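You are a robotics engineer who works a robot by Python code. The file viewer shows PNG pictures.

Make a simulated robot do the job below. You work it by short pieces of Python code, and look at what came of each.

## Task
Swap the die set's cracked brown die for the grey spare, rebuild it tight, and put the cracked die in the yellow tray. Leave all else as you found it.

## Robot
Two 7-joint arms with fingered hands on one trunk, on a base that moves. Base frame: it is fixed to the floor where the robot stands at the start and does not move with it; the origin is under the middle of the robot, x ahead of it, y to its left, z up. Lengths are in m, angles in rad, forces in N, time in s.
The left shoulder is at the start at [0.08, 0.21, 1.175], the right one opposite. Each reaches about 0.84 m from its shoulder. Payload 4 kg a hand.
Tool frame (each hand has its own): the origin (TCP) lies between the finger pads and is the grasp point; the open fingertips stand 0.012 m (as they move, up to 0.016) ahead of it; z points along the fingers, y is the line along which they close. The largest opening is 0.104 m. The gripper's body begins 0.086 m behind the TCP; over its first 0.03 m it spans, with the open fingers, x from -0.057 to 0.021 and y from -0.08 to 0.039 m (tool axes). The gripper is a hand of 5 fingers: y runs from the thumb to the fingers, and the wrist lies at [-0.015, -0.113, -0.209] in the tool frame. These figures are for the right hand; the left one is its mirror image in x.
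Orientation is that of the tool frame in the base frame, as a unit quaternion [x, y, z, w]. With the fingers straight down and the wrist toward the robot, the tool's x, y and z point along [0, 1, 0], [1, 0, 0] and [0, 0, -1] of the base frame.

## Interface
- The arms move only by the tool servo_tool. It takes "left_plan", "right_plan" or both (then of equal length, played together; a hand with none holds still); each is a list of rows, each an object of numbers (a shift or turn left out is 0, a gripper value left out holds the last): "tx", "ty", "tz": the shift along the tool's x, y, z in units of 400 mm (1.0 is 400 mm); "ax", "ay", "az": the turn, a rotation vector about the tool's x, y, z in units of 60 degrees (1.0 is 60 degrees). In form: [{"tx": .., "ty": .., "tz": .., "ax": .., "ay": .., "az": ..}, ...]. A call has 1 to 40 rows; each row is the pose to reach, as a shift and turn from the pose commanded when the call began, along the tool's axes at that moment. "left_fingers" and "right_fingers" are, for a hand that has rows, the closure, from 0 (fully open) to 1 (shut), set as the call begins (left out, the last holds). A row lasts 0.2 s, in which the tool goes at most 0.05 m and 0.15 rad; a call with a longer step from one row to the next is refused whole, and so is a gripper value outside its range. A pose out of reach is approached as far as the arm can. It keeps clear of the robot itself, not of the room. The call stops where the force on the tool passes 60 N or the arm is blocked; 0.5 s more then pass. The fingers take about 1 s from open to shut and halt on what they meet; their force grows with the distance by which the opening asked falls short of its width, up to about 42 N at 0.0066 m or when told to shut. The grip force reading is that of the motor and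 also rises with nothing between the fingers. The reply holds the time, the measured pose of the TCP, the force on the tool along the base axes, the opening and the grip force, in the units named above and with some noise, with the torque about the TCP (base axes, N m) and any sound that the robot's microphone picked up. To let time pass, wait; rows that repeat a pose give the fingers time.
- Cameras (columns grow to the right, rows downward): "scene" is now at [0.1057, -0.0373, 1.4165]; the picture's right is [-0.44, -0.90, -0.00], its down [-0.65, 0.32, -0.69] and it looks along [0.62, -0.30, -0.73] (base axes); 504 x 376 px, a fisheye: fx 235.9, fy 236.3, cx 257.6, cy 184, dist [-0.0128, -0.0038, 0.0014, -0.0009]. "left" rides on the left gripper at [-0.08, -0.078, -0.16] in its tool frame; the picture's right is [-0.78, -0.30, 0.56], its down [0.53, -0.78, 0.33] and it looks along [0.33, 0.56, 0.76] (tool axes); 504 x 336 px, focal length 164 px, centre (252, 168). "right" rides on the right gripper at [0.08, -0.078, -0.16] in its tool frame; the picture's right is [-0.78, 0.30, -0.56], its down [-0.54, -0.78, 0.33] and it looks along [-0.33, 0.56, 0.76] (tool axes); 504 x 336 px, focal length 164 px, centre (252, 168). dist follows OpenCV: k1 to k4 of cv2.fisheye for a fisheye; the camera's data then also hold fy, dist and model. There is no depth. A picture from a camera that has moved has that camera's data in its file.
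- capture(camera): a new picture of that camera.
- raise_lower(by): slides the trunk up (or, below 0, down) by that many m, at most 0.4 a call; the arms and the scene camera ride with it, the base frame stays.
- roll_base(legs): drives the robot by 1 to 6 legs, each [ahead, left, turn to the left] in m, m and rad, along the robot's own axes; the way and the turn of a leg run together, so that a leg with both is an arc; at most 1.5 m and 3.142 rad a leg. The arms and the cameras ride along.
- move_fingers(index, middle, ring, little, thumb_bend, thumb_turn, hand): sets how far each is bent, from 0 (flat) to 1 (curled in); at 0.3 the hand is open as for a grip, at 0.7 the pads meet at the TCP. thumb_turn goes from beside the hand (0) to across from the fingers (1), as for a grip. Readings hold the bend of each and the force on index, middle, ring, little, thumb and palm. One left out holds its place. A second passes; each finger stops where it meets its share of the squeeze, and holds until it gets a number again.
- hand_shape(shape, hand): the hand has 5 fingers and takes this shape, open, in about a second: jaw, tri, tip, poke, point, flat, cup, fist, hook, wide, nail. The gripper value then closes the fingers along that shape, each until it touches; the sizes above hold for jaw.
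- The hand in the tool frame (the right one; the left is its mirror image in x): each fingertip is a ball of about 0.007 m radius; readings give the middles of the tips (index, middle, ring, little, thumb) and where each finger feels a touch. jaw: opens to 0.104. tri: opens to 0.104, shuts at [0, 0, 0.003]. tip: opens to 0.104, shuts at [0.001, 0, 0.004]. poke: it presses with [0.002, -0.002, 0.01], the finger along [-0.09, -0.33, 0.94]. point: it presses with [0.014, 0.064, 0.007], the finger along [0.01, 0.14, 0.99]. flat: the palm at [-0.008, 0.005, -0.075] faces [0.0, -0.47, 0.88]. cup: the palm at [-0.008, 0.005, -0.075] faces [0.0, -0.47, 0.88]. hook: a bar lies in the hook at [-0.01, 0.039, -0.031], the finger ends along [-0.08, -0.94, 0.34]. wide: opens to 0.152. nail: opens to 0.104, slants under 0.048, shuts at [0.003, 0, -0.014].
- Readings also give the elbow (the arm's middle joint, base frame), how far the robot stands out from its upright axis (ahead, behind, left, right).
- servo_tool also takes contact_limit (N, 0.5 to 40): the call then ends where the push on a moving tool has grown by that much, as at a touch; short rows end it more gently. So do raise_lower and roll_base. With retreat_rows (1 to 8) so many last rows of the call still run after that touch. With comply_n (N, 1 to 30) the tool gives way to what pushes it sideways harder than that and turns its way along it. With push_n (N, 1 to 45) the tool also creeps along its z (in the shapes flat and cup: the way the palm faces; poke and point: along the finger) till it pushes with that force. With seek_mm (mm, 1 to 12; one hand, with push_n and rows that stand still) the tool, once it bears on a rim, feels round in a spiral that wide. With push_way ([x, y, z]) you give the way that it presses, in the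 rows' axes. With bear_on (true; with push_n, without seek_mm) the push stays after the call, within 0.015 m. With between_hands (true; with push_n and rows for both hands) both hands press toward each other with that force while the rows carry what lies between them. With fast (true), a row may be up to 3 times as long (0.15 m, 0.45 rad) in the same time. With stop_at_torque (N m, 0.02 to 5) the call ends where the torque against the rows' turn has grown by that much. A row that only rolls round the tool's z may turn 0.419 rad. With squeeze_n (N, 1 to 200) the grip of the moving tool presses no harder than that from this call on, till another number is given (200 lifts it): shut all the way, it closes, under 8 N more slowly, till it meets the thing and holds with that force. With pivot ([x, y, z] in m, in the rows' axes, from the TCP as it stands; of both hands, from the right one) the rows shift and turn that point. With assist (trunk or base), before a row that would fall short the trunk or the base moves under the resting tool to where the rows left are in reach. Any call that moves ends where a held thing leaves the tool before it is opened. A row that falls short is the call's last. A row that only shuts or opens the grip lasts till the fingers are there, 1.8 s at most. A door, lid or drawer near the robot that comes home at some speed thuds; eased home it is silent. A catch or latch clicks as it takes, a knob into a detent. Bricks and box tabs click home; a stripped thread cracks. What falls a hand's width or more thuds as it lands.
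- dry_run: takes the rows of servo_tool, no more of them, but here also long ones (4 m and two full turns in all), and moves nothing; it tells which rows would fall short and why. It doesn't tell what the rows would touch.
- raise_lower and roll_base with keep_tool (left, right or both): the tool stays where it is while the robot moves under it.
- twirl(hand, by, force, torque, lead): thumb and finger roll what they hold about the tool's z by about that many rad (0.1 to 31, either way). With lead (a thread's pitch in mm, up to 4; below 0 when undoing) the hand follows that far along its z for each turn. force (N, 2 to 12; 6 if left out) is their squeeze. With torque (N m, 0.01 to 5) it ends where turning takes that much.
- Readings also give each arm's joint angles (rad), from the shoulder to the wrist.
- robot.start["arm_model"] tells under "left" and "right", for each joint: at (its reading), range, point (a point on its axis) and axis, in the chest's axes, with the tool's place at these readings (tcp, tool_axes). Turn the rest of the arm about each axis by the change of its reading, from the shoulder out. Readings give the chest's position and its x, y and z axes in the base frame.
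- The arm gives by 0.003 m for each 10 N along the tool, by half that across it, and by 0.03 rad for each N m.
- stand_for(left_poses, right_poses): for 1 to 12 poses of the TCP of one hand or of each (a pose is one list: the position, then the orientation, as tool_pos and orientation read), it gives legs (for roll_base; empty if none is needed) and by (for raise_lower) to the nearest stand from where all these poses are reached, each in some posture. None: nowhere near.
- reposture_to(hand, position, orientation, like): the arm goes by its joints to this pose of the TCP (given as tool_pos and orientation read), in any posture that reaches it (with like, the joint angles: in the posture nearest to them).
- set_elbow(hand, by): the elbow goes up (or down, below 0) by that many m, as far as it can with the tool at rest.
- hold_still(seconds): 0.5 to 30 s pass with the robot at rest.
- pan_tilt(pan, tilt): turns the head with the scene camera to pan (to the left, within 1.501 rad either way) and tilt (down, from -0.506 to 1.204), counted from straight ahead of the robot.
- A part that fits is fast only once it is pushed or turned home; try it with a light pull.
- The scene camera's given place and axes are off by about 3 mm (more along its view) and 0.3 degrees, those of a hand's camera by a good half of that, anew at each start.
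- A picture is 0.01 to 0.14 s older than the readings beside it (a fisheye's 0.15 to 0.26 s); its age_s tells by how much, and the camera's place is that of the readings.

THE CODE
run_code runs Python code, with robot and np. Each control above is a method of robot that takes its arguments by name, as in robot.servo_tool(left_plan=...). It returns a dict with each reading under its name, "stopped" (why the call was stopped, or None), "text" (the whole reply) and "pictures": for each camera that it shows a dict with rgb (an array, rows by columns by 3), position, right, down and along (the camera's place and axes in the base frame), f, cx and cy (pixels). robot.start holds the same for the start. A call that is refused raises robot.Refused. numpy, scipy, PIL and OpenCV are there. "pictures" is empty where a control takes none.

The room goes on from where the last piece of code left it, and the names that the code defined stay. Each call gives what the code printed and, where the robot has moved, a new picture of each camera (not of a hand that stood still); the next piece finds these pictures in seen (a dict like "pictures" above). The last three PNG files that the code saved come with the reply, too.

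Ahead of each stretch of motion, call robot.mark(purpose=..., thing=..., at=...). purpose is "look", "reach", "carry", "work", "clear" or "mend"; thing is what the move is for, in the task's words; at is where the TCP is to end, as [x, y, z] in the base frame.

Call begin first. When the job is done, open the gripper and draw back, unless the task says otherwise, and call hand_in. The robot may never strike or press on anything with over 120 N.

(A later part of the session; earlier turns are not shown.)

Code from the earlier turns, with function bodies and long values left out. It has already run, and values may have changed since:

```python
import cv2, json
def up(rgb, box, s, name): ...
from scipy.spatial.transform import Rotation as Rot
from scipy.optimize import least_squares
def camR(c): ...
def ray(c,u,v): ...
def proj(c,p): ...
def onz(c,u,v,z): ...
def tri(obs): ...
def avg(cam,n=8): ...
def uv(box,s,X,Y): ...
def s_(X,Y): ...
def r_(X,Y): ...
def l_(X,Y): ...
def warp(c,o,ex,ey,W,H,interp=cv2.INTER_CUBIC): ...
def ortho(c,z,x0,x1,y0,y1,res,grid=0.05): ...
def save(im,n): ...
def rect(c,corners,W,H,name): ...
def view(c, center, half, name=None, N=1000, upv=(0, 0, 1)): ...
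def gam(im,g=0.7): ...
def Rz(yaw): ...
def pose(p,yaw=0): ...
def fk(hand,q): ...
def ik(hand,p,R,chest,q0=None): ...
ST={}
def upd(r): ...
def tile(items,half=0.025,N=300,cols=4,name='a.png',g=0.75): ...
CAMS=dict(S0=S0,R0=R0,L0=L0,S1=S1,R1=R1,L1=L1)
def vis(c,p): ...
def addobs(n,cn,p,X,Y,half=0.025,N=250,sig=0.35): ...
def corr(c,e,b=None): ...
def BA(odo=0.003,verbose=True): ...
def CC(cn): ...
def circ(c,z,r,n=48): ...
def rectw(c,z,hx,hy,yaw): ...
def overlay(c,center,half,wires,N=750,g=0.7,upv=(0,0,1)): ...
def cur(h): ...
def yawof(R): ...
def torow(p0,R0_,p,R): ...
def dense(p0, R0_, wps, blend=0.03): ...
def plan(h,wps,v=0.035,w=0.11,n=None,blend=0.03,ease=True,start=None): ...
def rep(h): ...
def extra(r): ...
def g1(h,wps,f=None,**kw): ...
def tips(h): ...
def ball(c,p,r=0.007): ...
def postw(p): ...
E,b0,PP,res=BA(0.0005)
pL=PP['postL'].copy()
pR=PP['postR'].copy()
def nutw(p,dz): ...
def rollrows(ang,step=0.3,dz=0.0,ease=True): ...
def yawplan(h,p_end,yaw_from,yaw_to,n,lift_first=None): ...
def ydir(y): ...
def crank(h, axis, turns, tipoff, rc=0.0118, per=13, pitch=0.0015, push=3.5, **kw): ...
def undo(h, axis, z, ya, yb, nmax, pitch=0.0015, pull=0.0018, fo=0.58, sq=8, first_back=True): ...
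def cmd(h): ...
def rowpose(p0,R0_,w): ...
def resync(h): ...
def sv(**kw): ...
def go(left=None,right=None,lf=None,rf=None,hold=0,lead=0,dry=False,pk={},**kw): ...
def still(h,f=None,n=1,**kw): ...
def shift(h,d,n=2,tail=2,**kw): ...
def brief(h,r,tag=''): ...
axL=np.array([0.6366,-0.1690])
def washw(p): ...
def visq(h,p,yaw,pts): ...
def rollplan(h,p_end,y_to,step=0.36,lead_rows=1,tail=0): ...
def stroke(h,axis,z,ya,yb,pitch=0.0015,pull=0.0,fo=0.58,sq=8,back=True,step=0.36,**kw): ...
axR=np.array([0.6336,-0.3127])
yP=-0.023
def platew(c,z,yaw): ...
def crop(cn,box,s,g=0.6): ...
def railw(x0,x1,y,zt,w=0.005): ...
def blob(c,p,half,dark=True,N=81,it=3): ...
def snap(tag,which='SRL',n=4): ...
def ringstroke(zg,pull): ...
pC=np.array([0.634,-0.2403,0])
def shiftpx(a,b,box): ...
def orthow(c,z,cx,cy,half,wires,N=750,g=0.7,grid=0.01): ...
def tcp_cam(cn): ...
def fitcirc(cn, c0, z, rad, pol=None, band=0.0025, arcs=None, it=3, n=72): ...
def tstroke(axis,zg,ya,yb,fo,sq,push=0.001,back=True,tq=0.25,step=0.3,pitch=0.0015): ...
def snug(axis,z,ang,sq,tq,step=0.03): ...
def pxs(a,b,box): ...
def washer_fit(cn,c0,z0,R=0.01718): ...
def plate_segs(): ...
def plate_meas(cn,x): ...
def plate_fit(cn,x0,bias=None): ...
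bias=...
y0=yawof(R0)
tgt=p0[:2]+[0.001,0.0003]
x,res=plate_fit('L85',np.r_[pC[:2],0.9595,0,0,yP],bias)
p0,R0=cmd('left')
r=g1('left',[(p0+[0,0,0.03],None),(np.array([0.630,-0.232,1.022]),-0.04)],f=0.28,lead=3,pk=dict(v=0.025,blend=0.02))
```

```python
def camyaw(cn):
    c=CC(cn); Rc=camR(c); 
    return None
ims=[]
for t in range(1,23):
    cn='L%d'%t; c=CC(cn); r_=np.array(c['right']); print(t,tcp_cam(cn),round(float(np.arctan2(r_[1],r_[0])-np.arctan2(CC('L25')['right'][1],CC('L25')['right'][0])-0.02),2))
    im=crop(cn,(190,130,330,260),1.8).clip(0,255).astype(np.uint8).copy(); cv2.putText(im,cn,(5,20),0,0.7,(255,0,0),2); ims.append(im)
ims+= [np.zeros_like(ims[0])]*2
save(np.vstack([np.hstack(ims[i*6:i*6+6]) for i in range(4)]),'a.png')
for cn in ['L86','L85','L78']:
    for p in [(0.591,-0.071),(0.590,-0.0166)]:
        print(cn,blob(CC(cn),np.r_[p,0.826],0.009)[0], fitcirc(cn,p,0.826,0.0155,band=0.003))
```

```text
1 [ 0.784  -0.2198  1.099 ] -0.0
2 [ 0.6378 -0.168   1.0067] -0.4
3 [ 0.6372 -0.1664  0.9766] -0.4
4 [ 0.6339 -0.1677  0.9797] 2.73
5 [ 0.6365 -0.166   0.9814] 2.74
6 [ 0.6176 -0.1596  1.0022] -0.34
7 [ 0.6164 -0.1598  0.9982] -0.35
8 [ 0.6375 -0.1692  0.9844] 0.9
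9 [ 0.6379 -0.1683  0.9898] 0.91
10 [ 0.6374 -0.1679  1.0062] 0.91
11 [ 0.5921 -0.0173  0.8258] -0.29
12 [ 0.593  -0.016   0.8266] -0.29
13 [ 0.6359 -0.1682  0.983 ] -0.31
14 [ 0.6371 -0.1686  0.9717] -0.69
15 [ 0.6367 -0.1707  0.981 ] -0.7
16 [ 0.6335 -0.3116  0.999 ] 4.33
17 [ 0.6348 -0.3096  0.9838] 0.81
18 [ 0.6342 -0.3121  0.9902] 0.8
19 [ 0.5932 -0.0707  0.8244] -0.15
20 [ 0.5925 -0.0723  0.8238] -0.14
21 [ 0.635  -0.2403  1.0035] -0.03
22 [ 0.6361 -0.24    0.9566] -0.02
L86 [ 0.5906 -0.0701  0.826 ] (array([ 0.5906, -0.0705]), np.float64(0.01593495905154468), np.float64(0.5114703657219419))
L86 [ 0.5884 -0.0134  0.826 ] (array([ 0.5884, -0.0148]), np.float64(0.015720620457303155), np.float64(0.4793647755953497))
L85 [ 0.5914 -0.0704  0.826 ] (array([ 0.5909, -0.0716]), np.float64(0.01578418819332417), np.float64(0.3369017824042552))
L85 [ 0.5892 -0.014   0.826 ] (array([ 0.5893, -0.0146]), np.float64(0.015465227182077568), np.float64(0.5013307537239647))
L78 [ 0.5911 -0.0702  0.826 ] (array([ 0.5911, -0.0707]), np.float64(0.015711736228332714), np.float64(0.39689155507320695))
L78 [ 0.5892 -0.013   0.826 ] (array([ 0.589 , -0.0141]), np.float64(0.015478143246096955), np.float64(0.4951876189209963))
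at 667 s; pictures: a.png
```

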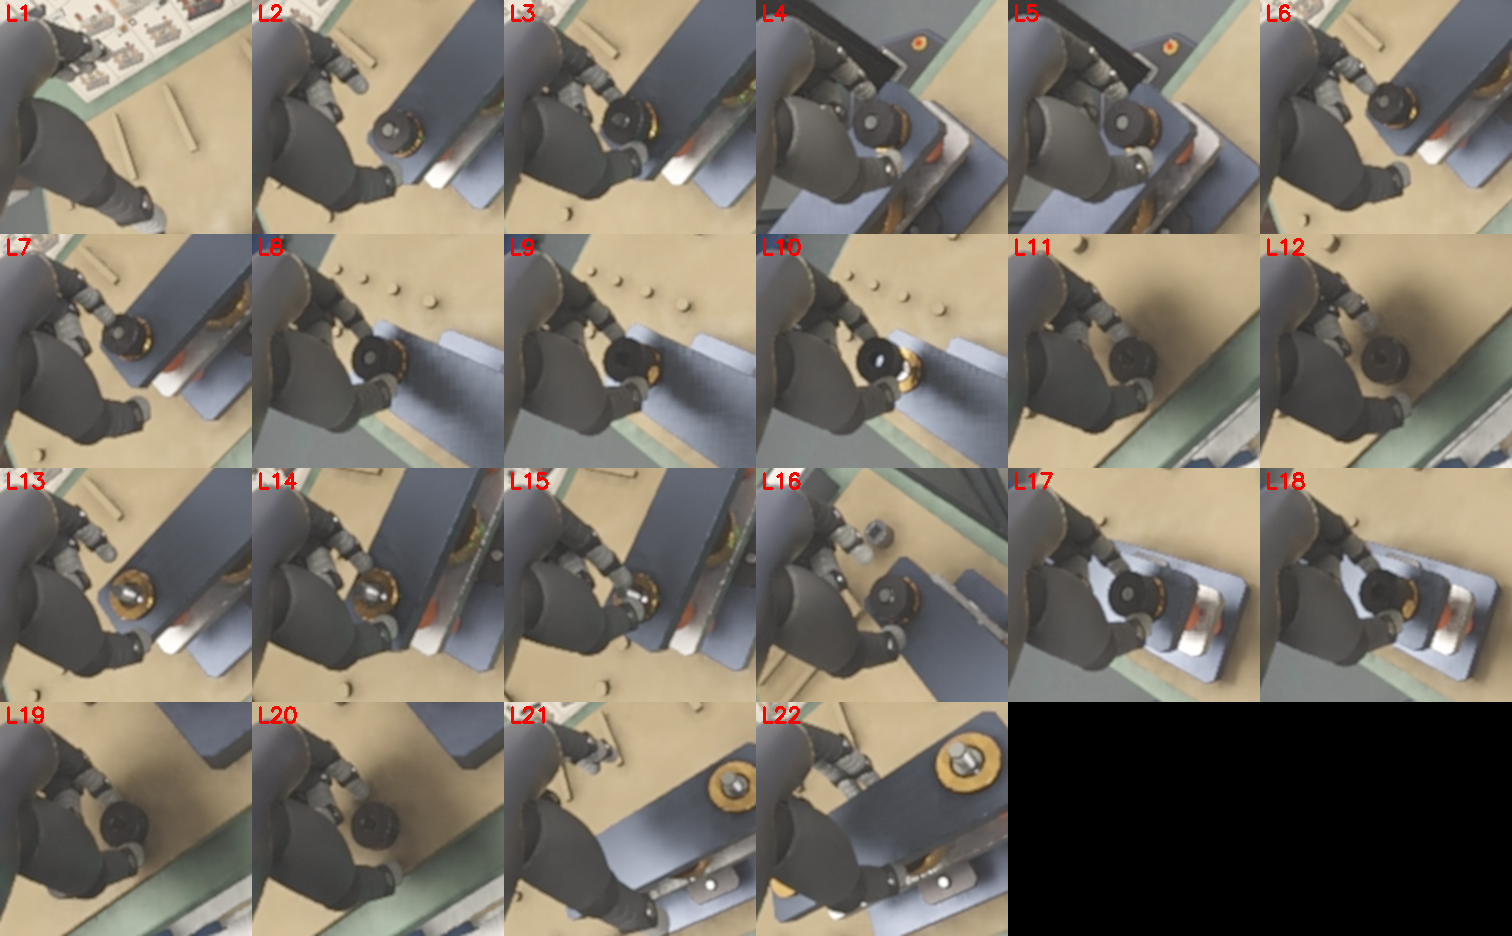

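```python
robot.mark(purpose='reach',thing='knurled nut of the right post',at=[0.592,-0.0705,0.8255])
r=upd(robot.hand_shape(shape='tip',hand='left'))
r=g1('left',[(np.array([0.600,-0.085,1.022]),-0.12),(np.array([0.592,-0.0705,0.92]),-0.15),(np.array([0.592,-0.0705,0.848]),-0.15)],f=0.55,pk=dict(v=0.038,blend=0.035))
snap('87','SL',4)
t=tcp_cam('L87'); print(t,blob(CC('L87'),np.r_[0.591,-0.0707,0.826],0.009)[0], fitcirc('L87',(0.591,-0.0707),0.826,0.0155,band=0.003))
print(tcp_cam('L19'),blob(CC('L19'),np.r_[0.591,-0.0707,0.826],0.009)[0], fitcirc('L19',(0.591,-0.0707),0.826,0.0155,band=0.003))
print(tips('left'))
save(np.hstack([overlay(CC('S87'),np.r_[pC[:2],0.94],0.12,[circ(pR,0.967,0.0172),circ(pL,0.967,0.0172)],N=700),overlay(CC('S21'),np.r_[pC[:2],0.94],0.12,[circ(pR,0.967,0.0172),circ(pL,0.967,0.0172)],N=700)]),'b.png')
save(overlay(CC('L87'),(0.591,-0.0707,0.826),0.04,[circ((0.591,-0.0707),0.826,0.0155),circ((0.591,-0.0707),0.814,0.0155)],N=700,g=0.45),'a.png')
```

```text
left t 670.4 p [ 0.5913 -0.0703  0.847 ] cmd [ 0.5917 -0.0704  0.8476] yaw -0.149 tilt [-0.004  0.005] F [-0.4, 0.8, -0.5] M [0.0, 0.01, 0.0] w 0.0478 ff [0.0, 0.1, 0.0, 0.0, 0.0, 0.1] touch None el [0.2  0.05 1.  ] 
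[ 0.5915 -0.0703  0.8454] [ 0.5906 -0.0726  0.826 ] (array([ 0.5905, -0.0726]), np.float64(0.015644940356144898), np.float64(0.26929687406115155))
[ 0.5932 -0.0707  0.8244] [ 0.5914 -0.0722  0.826 ] (array([ 0.5922, -0.0719]), np.float64(0.01562640603037594), np.float64(0.3433684441840981))
[[ 0.6217 -0.075   0.8424]
 [ 0.5888 -0.0603  0.8947]
 [ 0.5888 -0.0444  0.9019]
 [ 0.5888 -0.0336  0.9098]
 [ 0.5595 -0.0656  0.8439]]
at 670 s; pictures: scene, left, b.png, a.png
```

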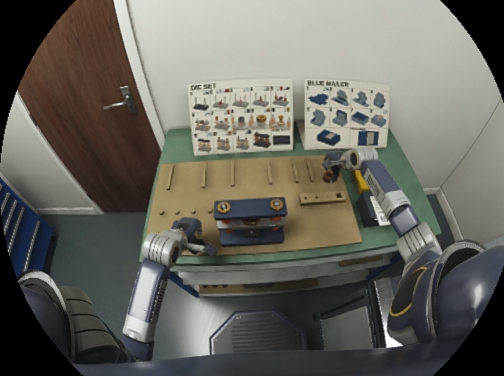

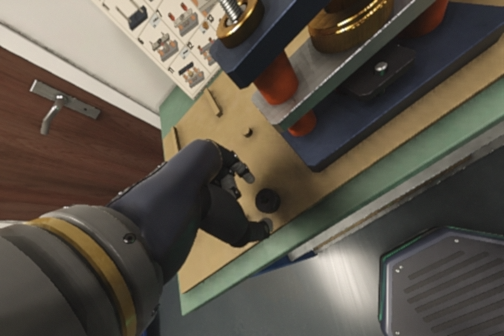

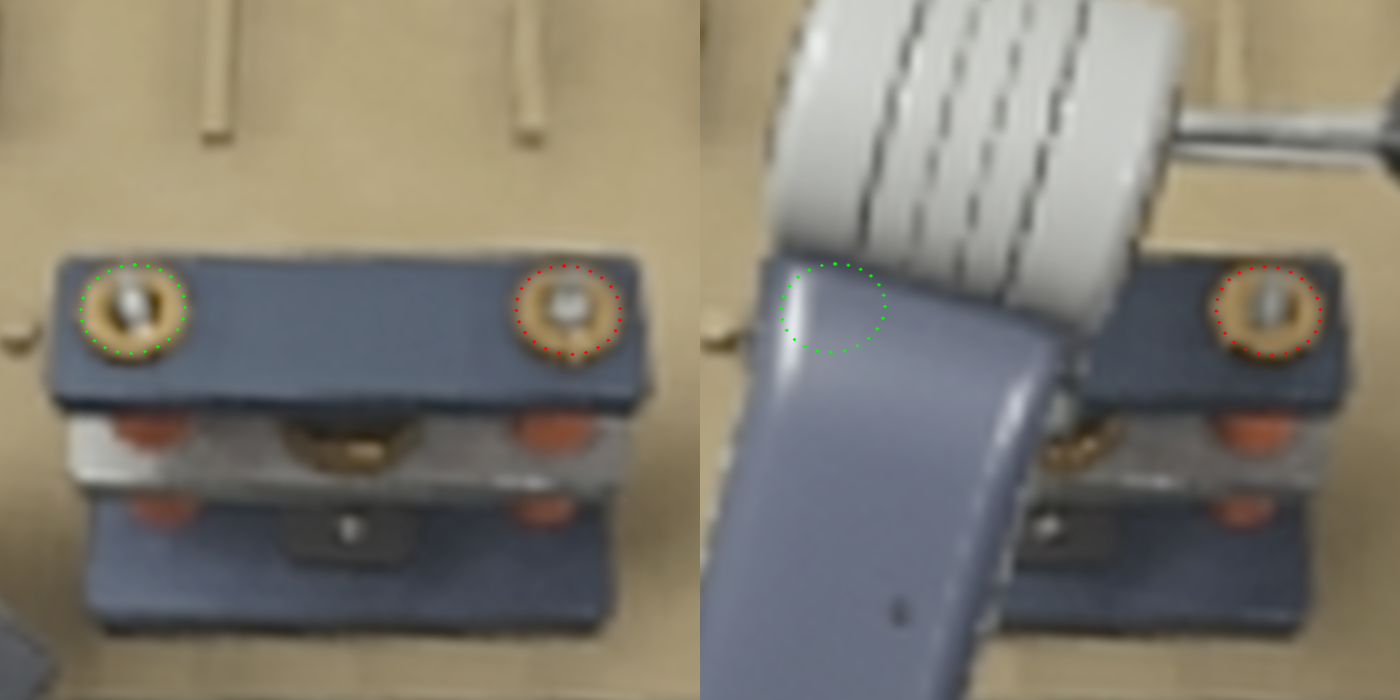

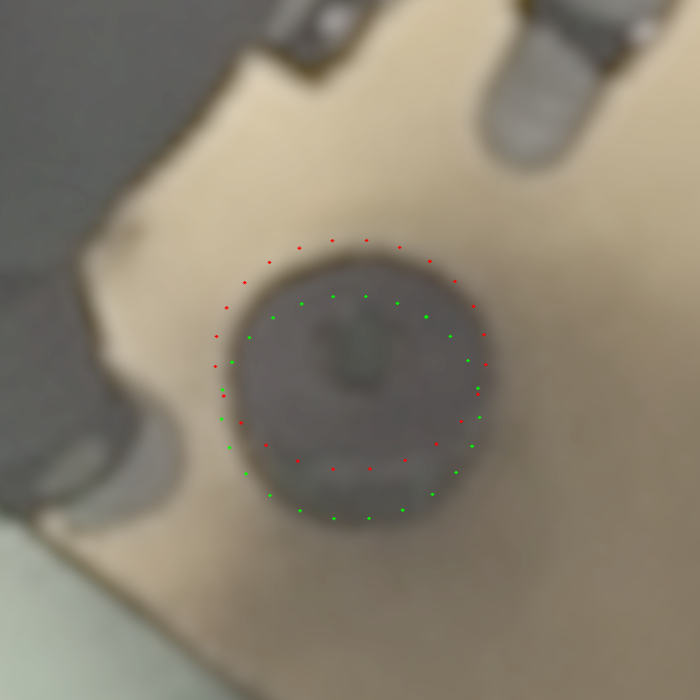

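```python
r=g1('left',[(np.array([0.5921,-0.0707,0.8257]),-0.15)],pk=dict(v=0.012))
r=still('left',f=1.0,n=1,squeeze_n=8)
snap('88','L',4)
print(tcp_cam('L88'),fitcirc('L88',(0.591,-0.0717),0.826,0.0155,band=0.003))
assert ST['left_gripper_width']>0.025
robot.mark(purpose='carry',thing='knurled nut of the right post',at=[0.6336,-0.3127,0.986])
r=g1('left',[(np.array([0.5921,-0.0707,0.87]),-0.15),(np.array([0.595,-0.078,1.025]),0.1),(np.array([0.6336,-0.3127,1.025]),0.8),(np.array([0.6336,-0.3127,1.006]),0.8)],pk=dict(v=0.036,blend=0.03))
snap('89','SL',4)
save(np.hstack([crop(cn,(220,160,310,240),5,g=0.4) for cn in ('L88','L18','L89')]),'a.png')
```

```text
left t 671.4 p [ 0.5912 -0.0703  0.8245] cmd [ 0.5918 -0.0706  0.8253] yaw -0.149 tilt [-0.001  0.002] F [1.1, -0.2, -0.4] M [0.0, 0.01, 0.0] w 0.0478 ff [0.0, 0.0, 0.1, 0.0, 0.0, 0.0] touch None el [0.19 0.05 1.  ] 
left t 673.3 p [ 0.591  -0.0703  0.8245] cmd [ 0.5916 -0.0705  0.8251] yaw -0.149 tilt [-0.001  0.004] F [0.08, 0.02, 0.11] M [0.03, -0.01, -0.02] w 0.0288 ff [4.7, 0.0, 0.1, 0.0, 4.4, 0.1] touch [[-0.0006, 0.0149, 0.0047], None, None, None, [-0.0017, -0.0162, 0.0039]] el [0.19 0.05 1.  ] 
[ 0.5924 -0.0687  0.8248] (array([ 0.5904, -0.0715]), np.float64(0.015363005368440054), np.float64(0.3977726939110338))
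left t 677.0 p [ 0.632 -0.312  1.008] cmd [ 0.6331 -0.3125  1.0066] yaw 0.800 tilt [ 0.004 -0.002] F [0.3, 0.7, -0.5] M [-0.02, 0.03, -0.01] w 0.025 ff [6.6, 0.1, 0.1, 0.0, 6.5, 0.0] touch [[-0.0009, 0.0148, 0.0045], None, None, None, [-0.0013, -0.016, 0.0028]] el [ 0.32 -0.23  1.08]
at 677 s; pictures: scene, left, a.png
```

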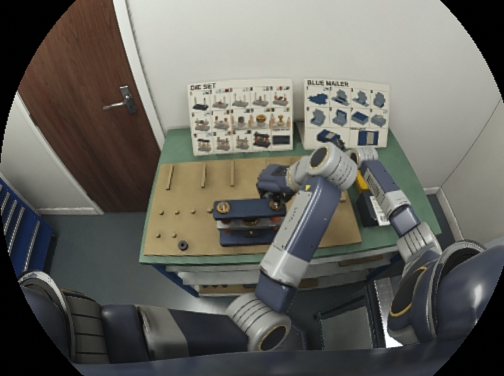

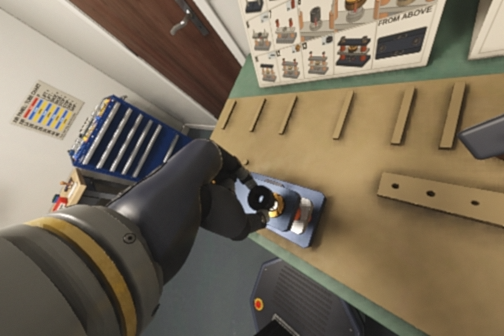

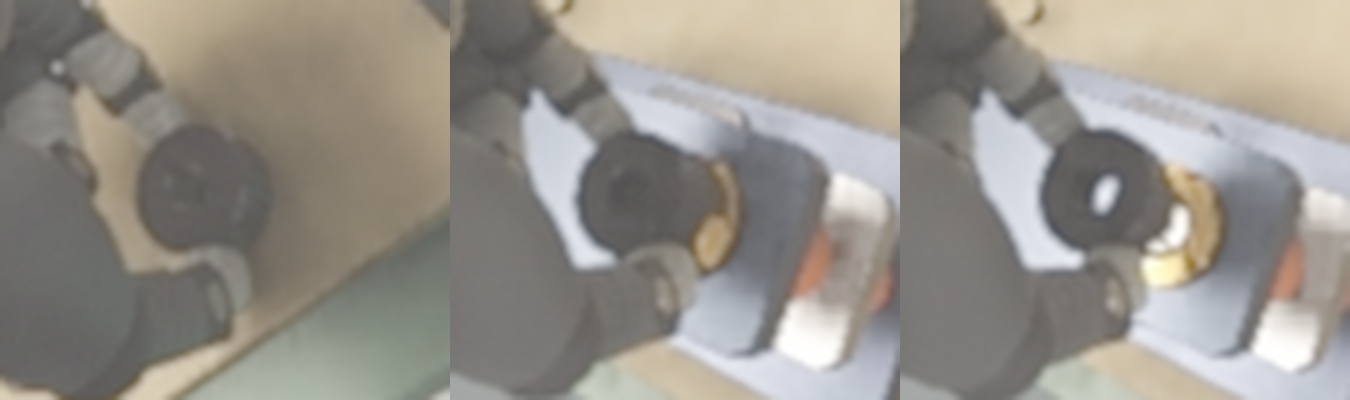

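```python
for cn in ['L88','L89','L18','L17','L19','L10']:
    t=tcp_cam(cn); c,r_,e=fitcirc(cn,t[:2],t[2]+0.001,0.0155,pol=1,band=0.003,arcs=[(40,200)] if cn in('L89','L18','L17','L10') else [(0,140)])
    print(cn,t,c,r_,e,c-t[:2])
t=tcp_cam('L89')
print(fitcirc('L89',pR[:2],0.9675,0.0172,pol=-1,band=0.002,arcs=[(230,360)]))
print(fitcirc('L18',pR[:2],0.9675,0.0172,pol=-1,band=0.002,arcs=[(250,360)]))
ims=[]
for cn in ['L18','L89']:
    t=tcp_cam(cn)
    ims.append(overlay(CC(cn),np.r_[pR[:2],0.98],0.045,[circ(t,t[2]+0.001,0.0155),circ(t,t[2]+0.001,0.005),circ(pR,0.9675,0.0172),circ(pR,0.9854,0.0045),rectw(pC,0.9595,0.0265,0.099,yP)],N=750,g=0.4))
save(np.hstack(ims),'a.png')
ims=[]
for cn in ['L18','L89']:
    t=tcp_cam(cn)
    ims.append(orthow(CC(cn),t[2]+0.001,t[0],t[1],0.03,[circ(t,t[2]+0.001,0.0155),circ(t,t[2]+0.001,0.005),circ(t,t[2]-0.011,0.005),circ(t,t[2]-0.011,0.0155)],N=750,g=0.35))
save(np.hstack(ims),'b.png')
```

```text
L88 [ 0.5924 -0.0687  0.8248] [ 0.5905 -0.0716] 0.015535022344119291 0.22514723041464368 [-0.002  -0.0028]
L89 [ 0.6328 -0.3101  1.0085] [ 0.6339 -0.314 ] 0.014994545530871043 0.33367558564015887 [ 0.0011 -0.0039]
L18 [ 0.6342 -0.3121  0.9902] [ 0.6337 -0.3129] 0.015359102899257751 0.17378727525138654 [-0.0006 -0.0009]
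L17 [ 0.6348 -0.3096  0.9838] [ 0.6331 -0.3115] 0.015474802746855386 0.24406995236087337 [-0.0017 -0.002 ]
L19 [ 0.5932 -0.0707  0.8244] [ 0.5927 -0.0716] 0.015601595150105618 0.25628511874894533 [-0.0005 -0.0009]
L10 [ 0.6374 -0.1679  1.0062] [ 0.6361 -0.1701] 0.015369721937862423 0.28498550821914626 [-0.0013 -0.0022]
(array([ 0.6312, -0.3116]), np.float64(0.016980510967238568), np.float64(0.21948903276143225))
(array([ 0.6336, -0.3126]), np.float64(0.017359121549948762), np.float64(0.17493733582380458))
at 677 s; pictures: a.png, b.png
```

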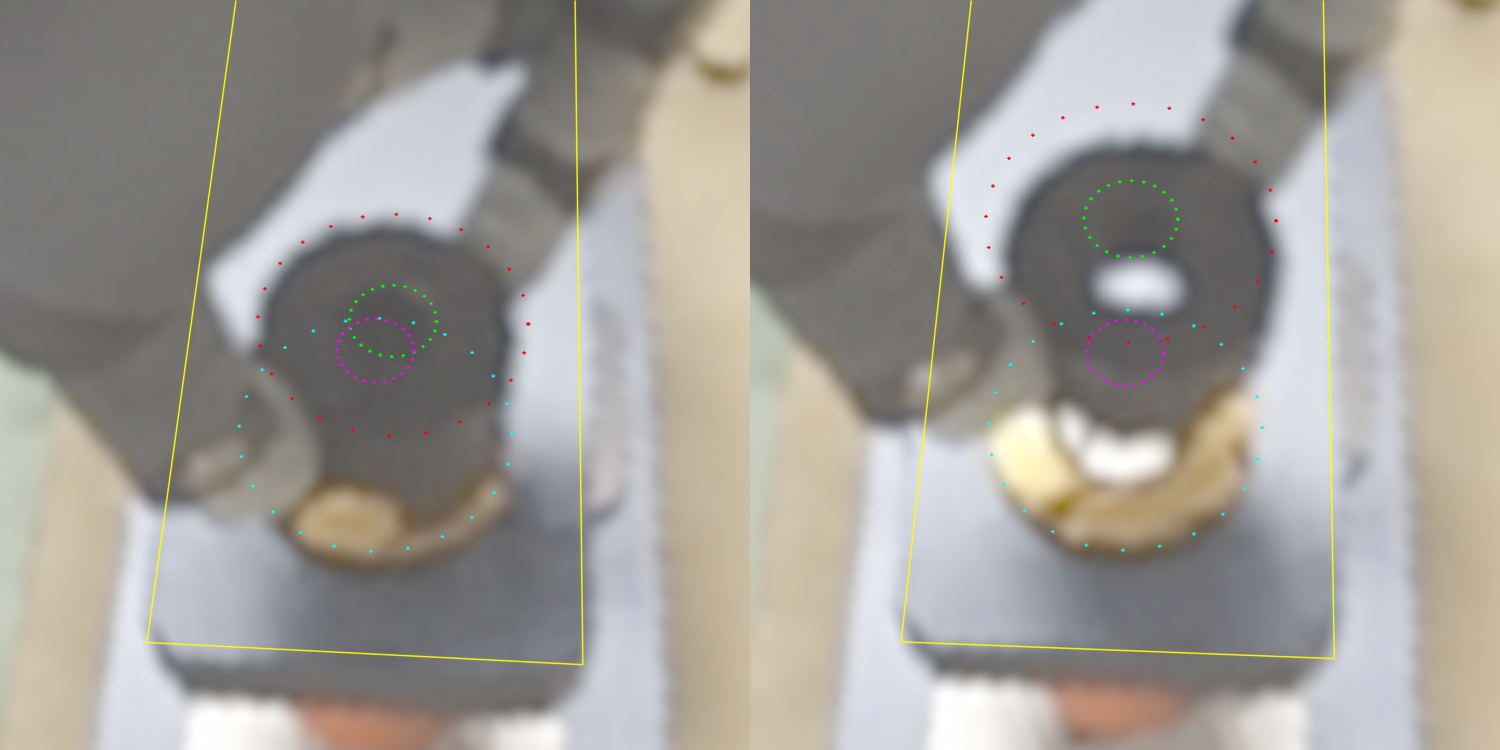

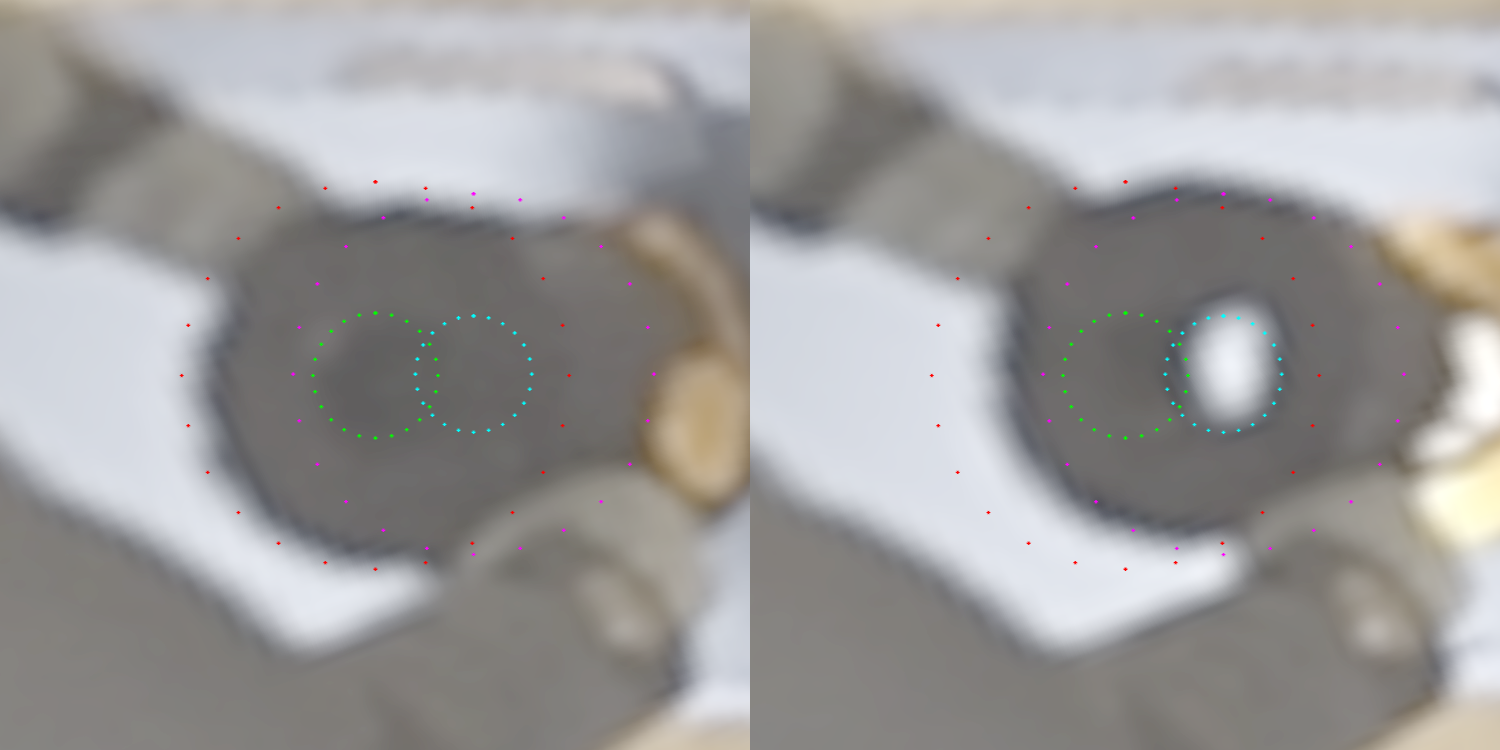

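```python
ims=[]
for cn in ['L88','L89','L10','L9','L18','L19']:
    im=crop(cn,(240,178,282,220),12,g=0.4).clip(0,255).astype(np.uint8).copy(); cv2.putText(im,cn,(5,20),0,0.7,(255,0,0),2)
    for k in range(0,42,6):
        for j in range(0,42,6): cv2.circle(im,(k*12,j*12),1,(0,255,0),-1)
    ims.append(im)
save(np.vstack([np.hstack(ims[:3]),np.hstack(ims[3:])]),'a.png')
print(ST['left_fingertips'])
```

```text
[[0.0001, 0.0191, 0.0033], [0.0086, -0.0024, -0.0599], [0.0253, -0.0041, -0.0657], [0.0365, -0.0054, -0.0707], [0.0002, -0.0214, 0.0024]]
at 677 s; pictures: a.png
```

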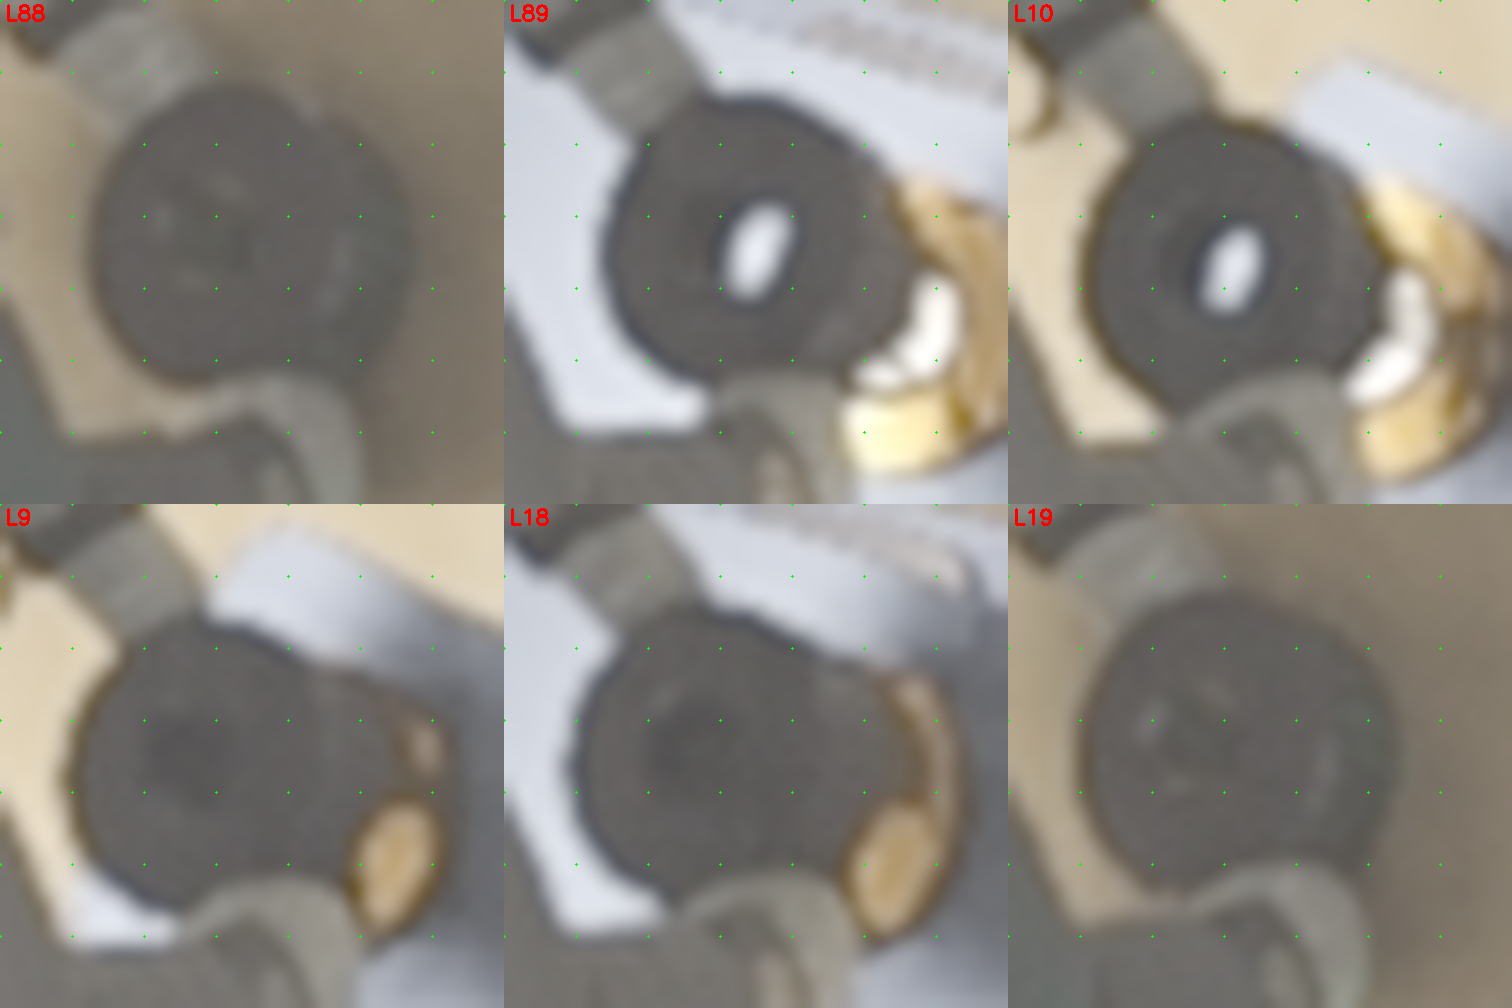

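```python
def rayz(cn,px,z):
    c=CC(cn); d=np.array(c['along'])+np.array(c['right'])*(px[0]-c['cx'])/c['f']+np.array(c['down'])*(px[1]-c['cy'])/c['f']
    P=c['position']+d*(z-c['position'][2])/d[2]
    s=least_squares(lambda x:proj(c,np.r_[x,z][None])[0]-px,P[:2]); return np.r_[s.x,z]
def lens(cn,box=(254,191,268,207)):
    x0,y0,x1,y1=box; g=CAMS[cn]['rgb'][y0:y1,x0:x1].mean(2).astype(float); w=np.clip(g-np.percentile(g,50)-8,0,None); yy,xx=np.mgrid[y0:y1,x0:x1]
    return np.array([(w*xx).sum(),(w*yy).sum()])/w.sum(), w.sum()/w.max()
for cn,box,pp,arc in [('L10',(253,194,265,207),pL,(250,350)),('L89',(255,192,267,205),pR,(230,360))]:
    t=tcp_cam(cn); q,a=lens(cn,box); P=rayz(cn,q,t[2]-0.0045)
    w=fitcirc(cn,pp[:2],0.9675,0.0172,pol=-1,band=0.002,arcs=[arc])
    print(cn,q,round(a,1),'tcp',t,'nut',P,'nut-tcp',P-t,'washer',w,'nut-washer',P[:2]-w[0])
    for k in ['peg1','peg2','h1','h2']:
        print('  ',k,blob(CC(cn),PP[k],0.008,dark=True)[0]-PP[k])
```

```text
L10 [258.3108 200.0259] 13.6 tcp [ 0.6374 -0.1679  1.0062] nut [ 0.6359 -0.1707  1.0017] nut-tcp [-0.0015 -0.0028 -0.0045] washer (array([ 0.6345, -0.17  ]), np.float64(0.015434447436618776), np.float64(0.16624742475582374)) nut-washer [ 0.0014 -0.0007]
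   peg1 [-0.0039 -0.0098  0.    ]
   peg2 [-0.0037 -0.0095  0.    ]
code56:9: RuntimeWarning: invalid value encountered in scalar divide
  w=np.clip(d-0.4*d.max(),0,0.3*d.max()); p=p+[-res*((w*ii).sum()/w.sum()-N//2),-res*((w*jj).sum()/w.sum()-N//2),0]
   h1 [nan nan  0.]
   h2 [nan nan  0.]
L89 [260.6259 198.3692] 16.1 tcp [ 0.6328 -0.3101  1.0085] nut [ 0.6338 -0.3151  1.004 ] nut-tcp [ 0.001  -0.005  -0.0045] washer (array([ 0.6312, -0.3116]), np.float64(0.016980510967238568), np.float64(0.21948903276143225)) nut-washer [ 0.0027 -0.0035]
   peg1 [-0.0028 -0.0101  0.    ]
   peg2 [-0.0099  0.0019  0.    ]
   h1 [-0.0003  0.0001  0.    ]
   h2 [0.0002 0.     0.    ]
at 677 s; pictures: none, as the robot has not moved
```

```python
p0,R0=cmd('left'); tgt=p0[:2]+[-0.0021,0.0022]
r=g1('left',[(np.r_[tgt,1.001],0.8),(np.r_[tgt,0.984],0.8)],pk=dict(v=0.002,blend=0.002,ease=False),contact_limit=3.0)
snap('90','L',4)
t=tcp_cam('L90'); print(t)
save(np.hstack([crop(cn,(235,172,295,228),8,g=0.4) for cn in ('L89','L90','L18')]),'a.png')
```

```text
left t 680.0 p [ 0.6308 -0.3087  0.9864] cmd [ 0.6309 -0.3095  0.9864] yaw 0.798 tilt [ 0.002 -0.001] F [-0.9, 0.0, 0.2] M [-0.02, 0.02, -0.02] w 0.0252 ff [6.9, 0.0, 0.0, 0.0, 6.9, 0.0] touch [[-0.0009, 0.0147, 0.0041], None, None, None, [-0.0019, -0.016, 0.0034]] el [ 0.32 -0.22  1.07] ["stopped in row 12 (left hand): the force on the tool changed by as much as was asked; the commanded pose now lies on the row's line, as far along as the tool got"]
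[ 0.6314 -0.3083  0.9879]
at 680 s; pictures: scene, left, a.png
```

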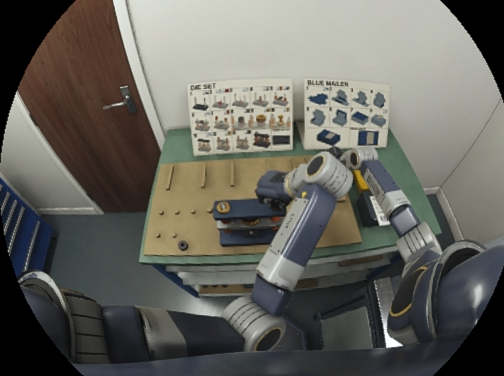

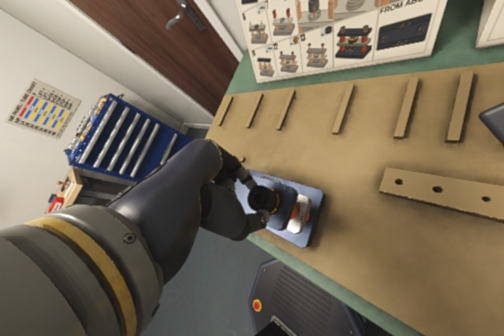

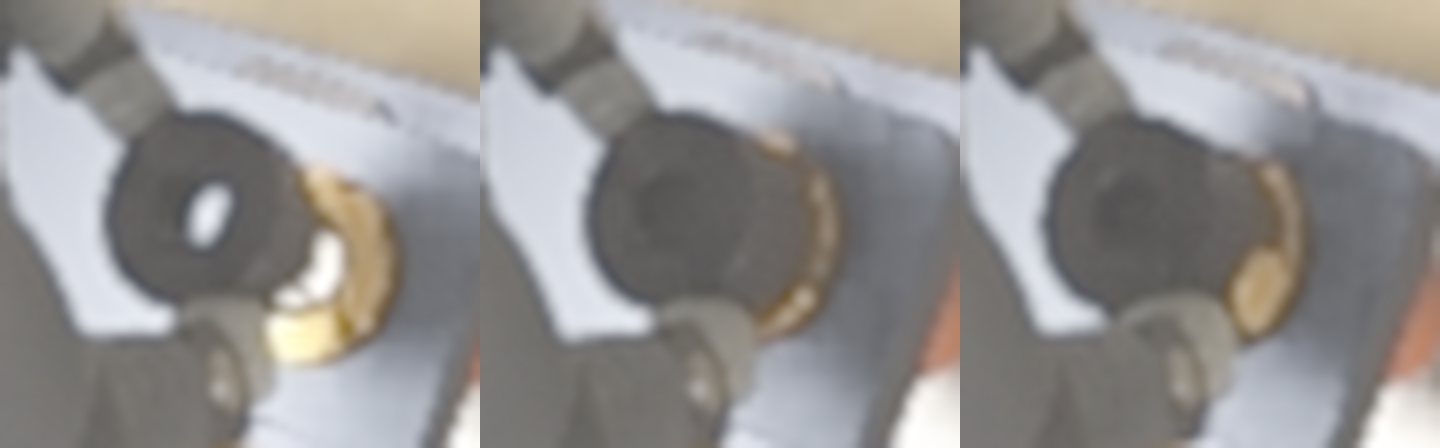

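```python
robot.mark(purpose='work',thing='knurled nut of the right post',at=[0.6336,-0.3127,0.9795])
def offroll(axis,z1,y1,step=0.3,tail=1):
    p0,R0_=cmd('left'); y0=yawof(R0_); ang=y1-y0; off=p0[:2]-np.array(axis[:2])
    n=max(2,int(np.ceil(abs(ang)/step*1.22))); t=np.arange(1,n+1)/n; t=0.55*t+0.45*(3*t**2-2*t**3); rows=[]
    for x in t:
        a=ang*x; o=np.array([[np.cos(a),-np.sin(a)],[np.sin(a),np.cos(a)]])@off
        rows.append(torow(p0,R0_,np.r_[np.array(axis[:2])+o,p0[2]+(z1-p0[2])*min(1,x*2)],Rot.from_rotvec([0,0,a])*R0_))
    return rows+[rows[-1]]*tail
print(axR,axL)
rows=offroll(axR,0.9847,-2.0,step=0.13*2)
try:
    r=sv(left_plan=rows,stop_at_torque=0.2,squeeze_n=8)
except robot.Refused as e:
    print('refused',e)
    rows=offroll(axR,0.9847,-2.0,step=0.14); r=sv(left_plan=rows,stop_at_torque=0.2,squeeze_n=8)
brief('left',r,'first')
snap('91','L',4)
save(np.hstack([crop(cn,(225,165,305,235),7,g=0.4) for cn in ('L91','L16')]),'a.png')
```

```text
[ 0.6336 -0.3127] [ 0.6366 -0.169 ]
first t 683.3 p [ 0.6394 -0.3156  0.9863] cmd [ 0.638  -0.3151  0.9851] yaw -2.002 tilt [-0.    -0.002] F [0.8, 0.5, 2.0] M [-0.03, 0.01, 0.05] w 0.0254 ff [7.2, 0.1, 0.0, 0.0, 7.0, 0.1] touch [[-0.0018, 0.0152, 0.0041], None, None, None, [-0.0021, -0.0148, 0.0033]] el [ 0.43 -0.16  1.07]
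at 683 s; pictures: scene, left, a.png
```

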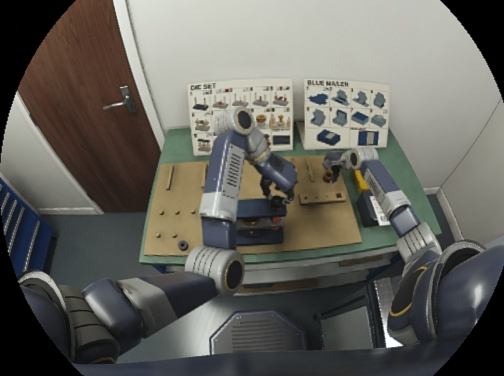

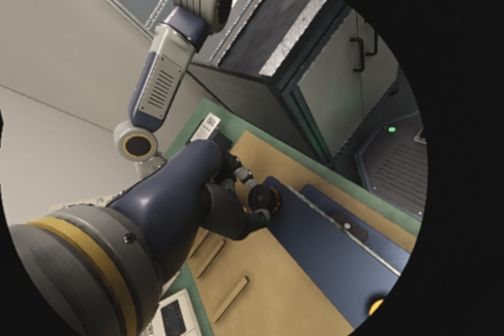

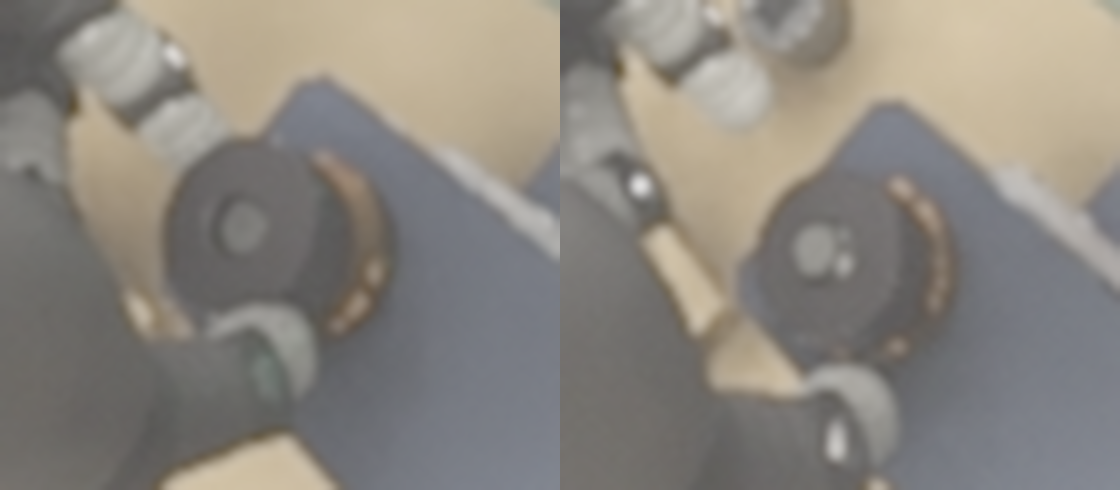

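```python
zg=0.9857; tot=2.8
for i in range(3):
    r,zg,d=tstroke(axR,zg,0.8,-2.0,0.58,8,push=0.0006,tq=0.15,step=0.36); tot+=d
    print('   zg %.4f tot %.1f'%(zg,tot))
    if r['stopped']: break
snap('92','L',4)
save(np.hstack([crop(cn,(235,172,295,228),8,g=0.4) for cn in ('L91','L92','L16')]),'a.png')
```

```text
turn t 690.4 p [ 0.6333 -0.3142  0.9851] cmd [ 0.6335 -0.3129  0.9844] yaw -2.008 tilt [ 0.    -0.008] F [0.92, -1.76, 2.78] M [0.0, -0.02, 0.04] w 0.0247 ff [8.8, 0.0, 0.0, 0.1, 7.1, 0.0] touch [[-0.0005, 0.0144, 0.0038], None, None, None, [-0.0003, -0.0158, 0.003]] el [ 0.43 -0.16  1.07] 
   zg 0.9850 tot 5.6
turn t 698.0 p [ 0.6333 -0.3129  0.9834] cmd [ 0.6335 -0.3127  0.9835] yaw -2.004 tilt [-0.002 -0.002] F [0.11, -1.58, 1.25] M [-0.03, -0.02, 0.05] w 0.0281 ff [6.8, 0.0, 0.0, 0.0, 5.3, 0.1] touch [[-0.0003, 0.0157, 0.0039], None, None, None, [-0.0009, -0.0148, 0.0032]] el [ 0.42 -0.16  1.07] 
   zg 0.9844 tot 8.4
turn t 705.1 p [ 0.6314 -0.3134  0.9851] cmd [ 0.6333 -0.3128  0.9832] yaw -2.006 tilt [ 0.002 -0.011] F [-0.39, -0.88, 3.46] M [0.03, 0.01, 0.02] w 0.0245 ff [8.4, 0.1, 0.0, 0.0, 7.2, 0.1] touch [[-0.0006, 0.014, 0.0047], None, None, None, [-0.0016, -0.016, 0.0028]] el [ 0.42 -0.16  1.07] 
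   zg 0.9837 tot 11.2
at 705 s; pictures: scene, left, a.png
```

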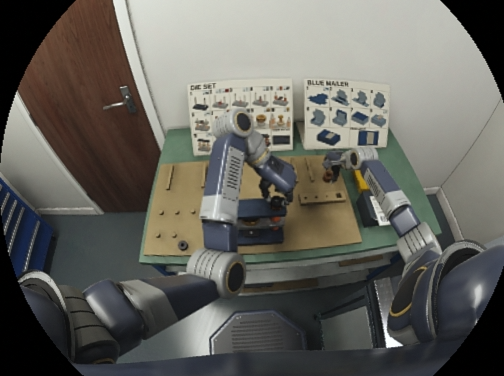

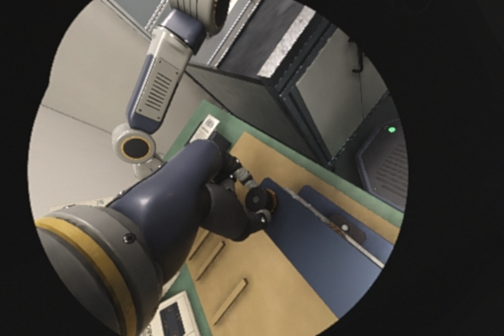

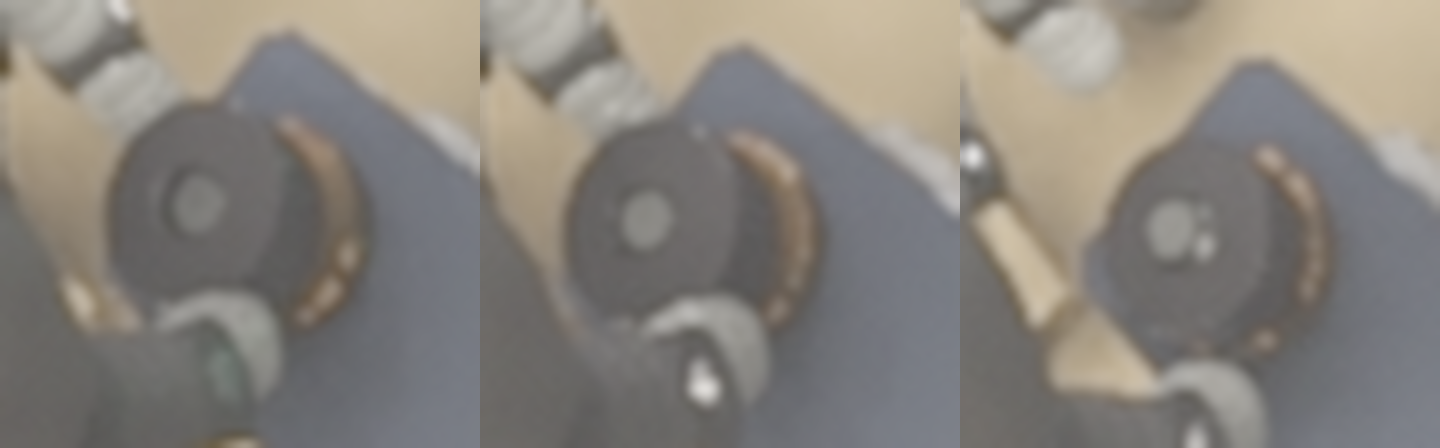

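```python
save(np.vstack([np.hstack([crop(cn,(0,0,504,336),1.4,g=0.4) for cn in ('L16','L91')]),np.hstack([crop(cn,(0,0,504,336),1.4,g=0.4) for cn in ('L92','L4')])]),'a.png')
snap('92b','SR',2)
save(np.hstack([crop('S92b',(190,80,350,240),4.5),crop('R92b',(0,0,336,336),720/336)]),'b.png')
print(CC('L92')['position'],CC('L91')['position'],CC('L16')['position'],ST['left_elbow'],[ (k,v) for k,v in ST.items() if 'joint' in k])
```

```text
[ 0.5922 -0.2049  1.1457] [ 0.5971 -0.2078  1.1492] [ 0.5877 -0.2067  1.1615] [0.4219, -0.1638, 1.0685] [('left_joint angles', [-0.731, 0.843, 0.52, 1.201, 0.3, -1.991, -1.515]), ('right_joint angles', [0.824, 0.859, -1.201, 0.984, 0.812, -0.785, -0.035]), ("left joints allow a turn about the tool's z of", [1.92, -4.363]), ("right joints allow a turn about the tool's z of", [1.745, -0.873])]
at 705 s; pictures: a.png, b.png
```

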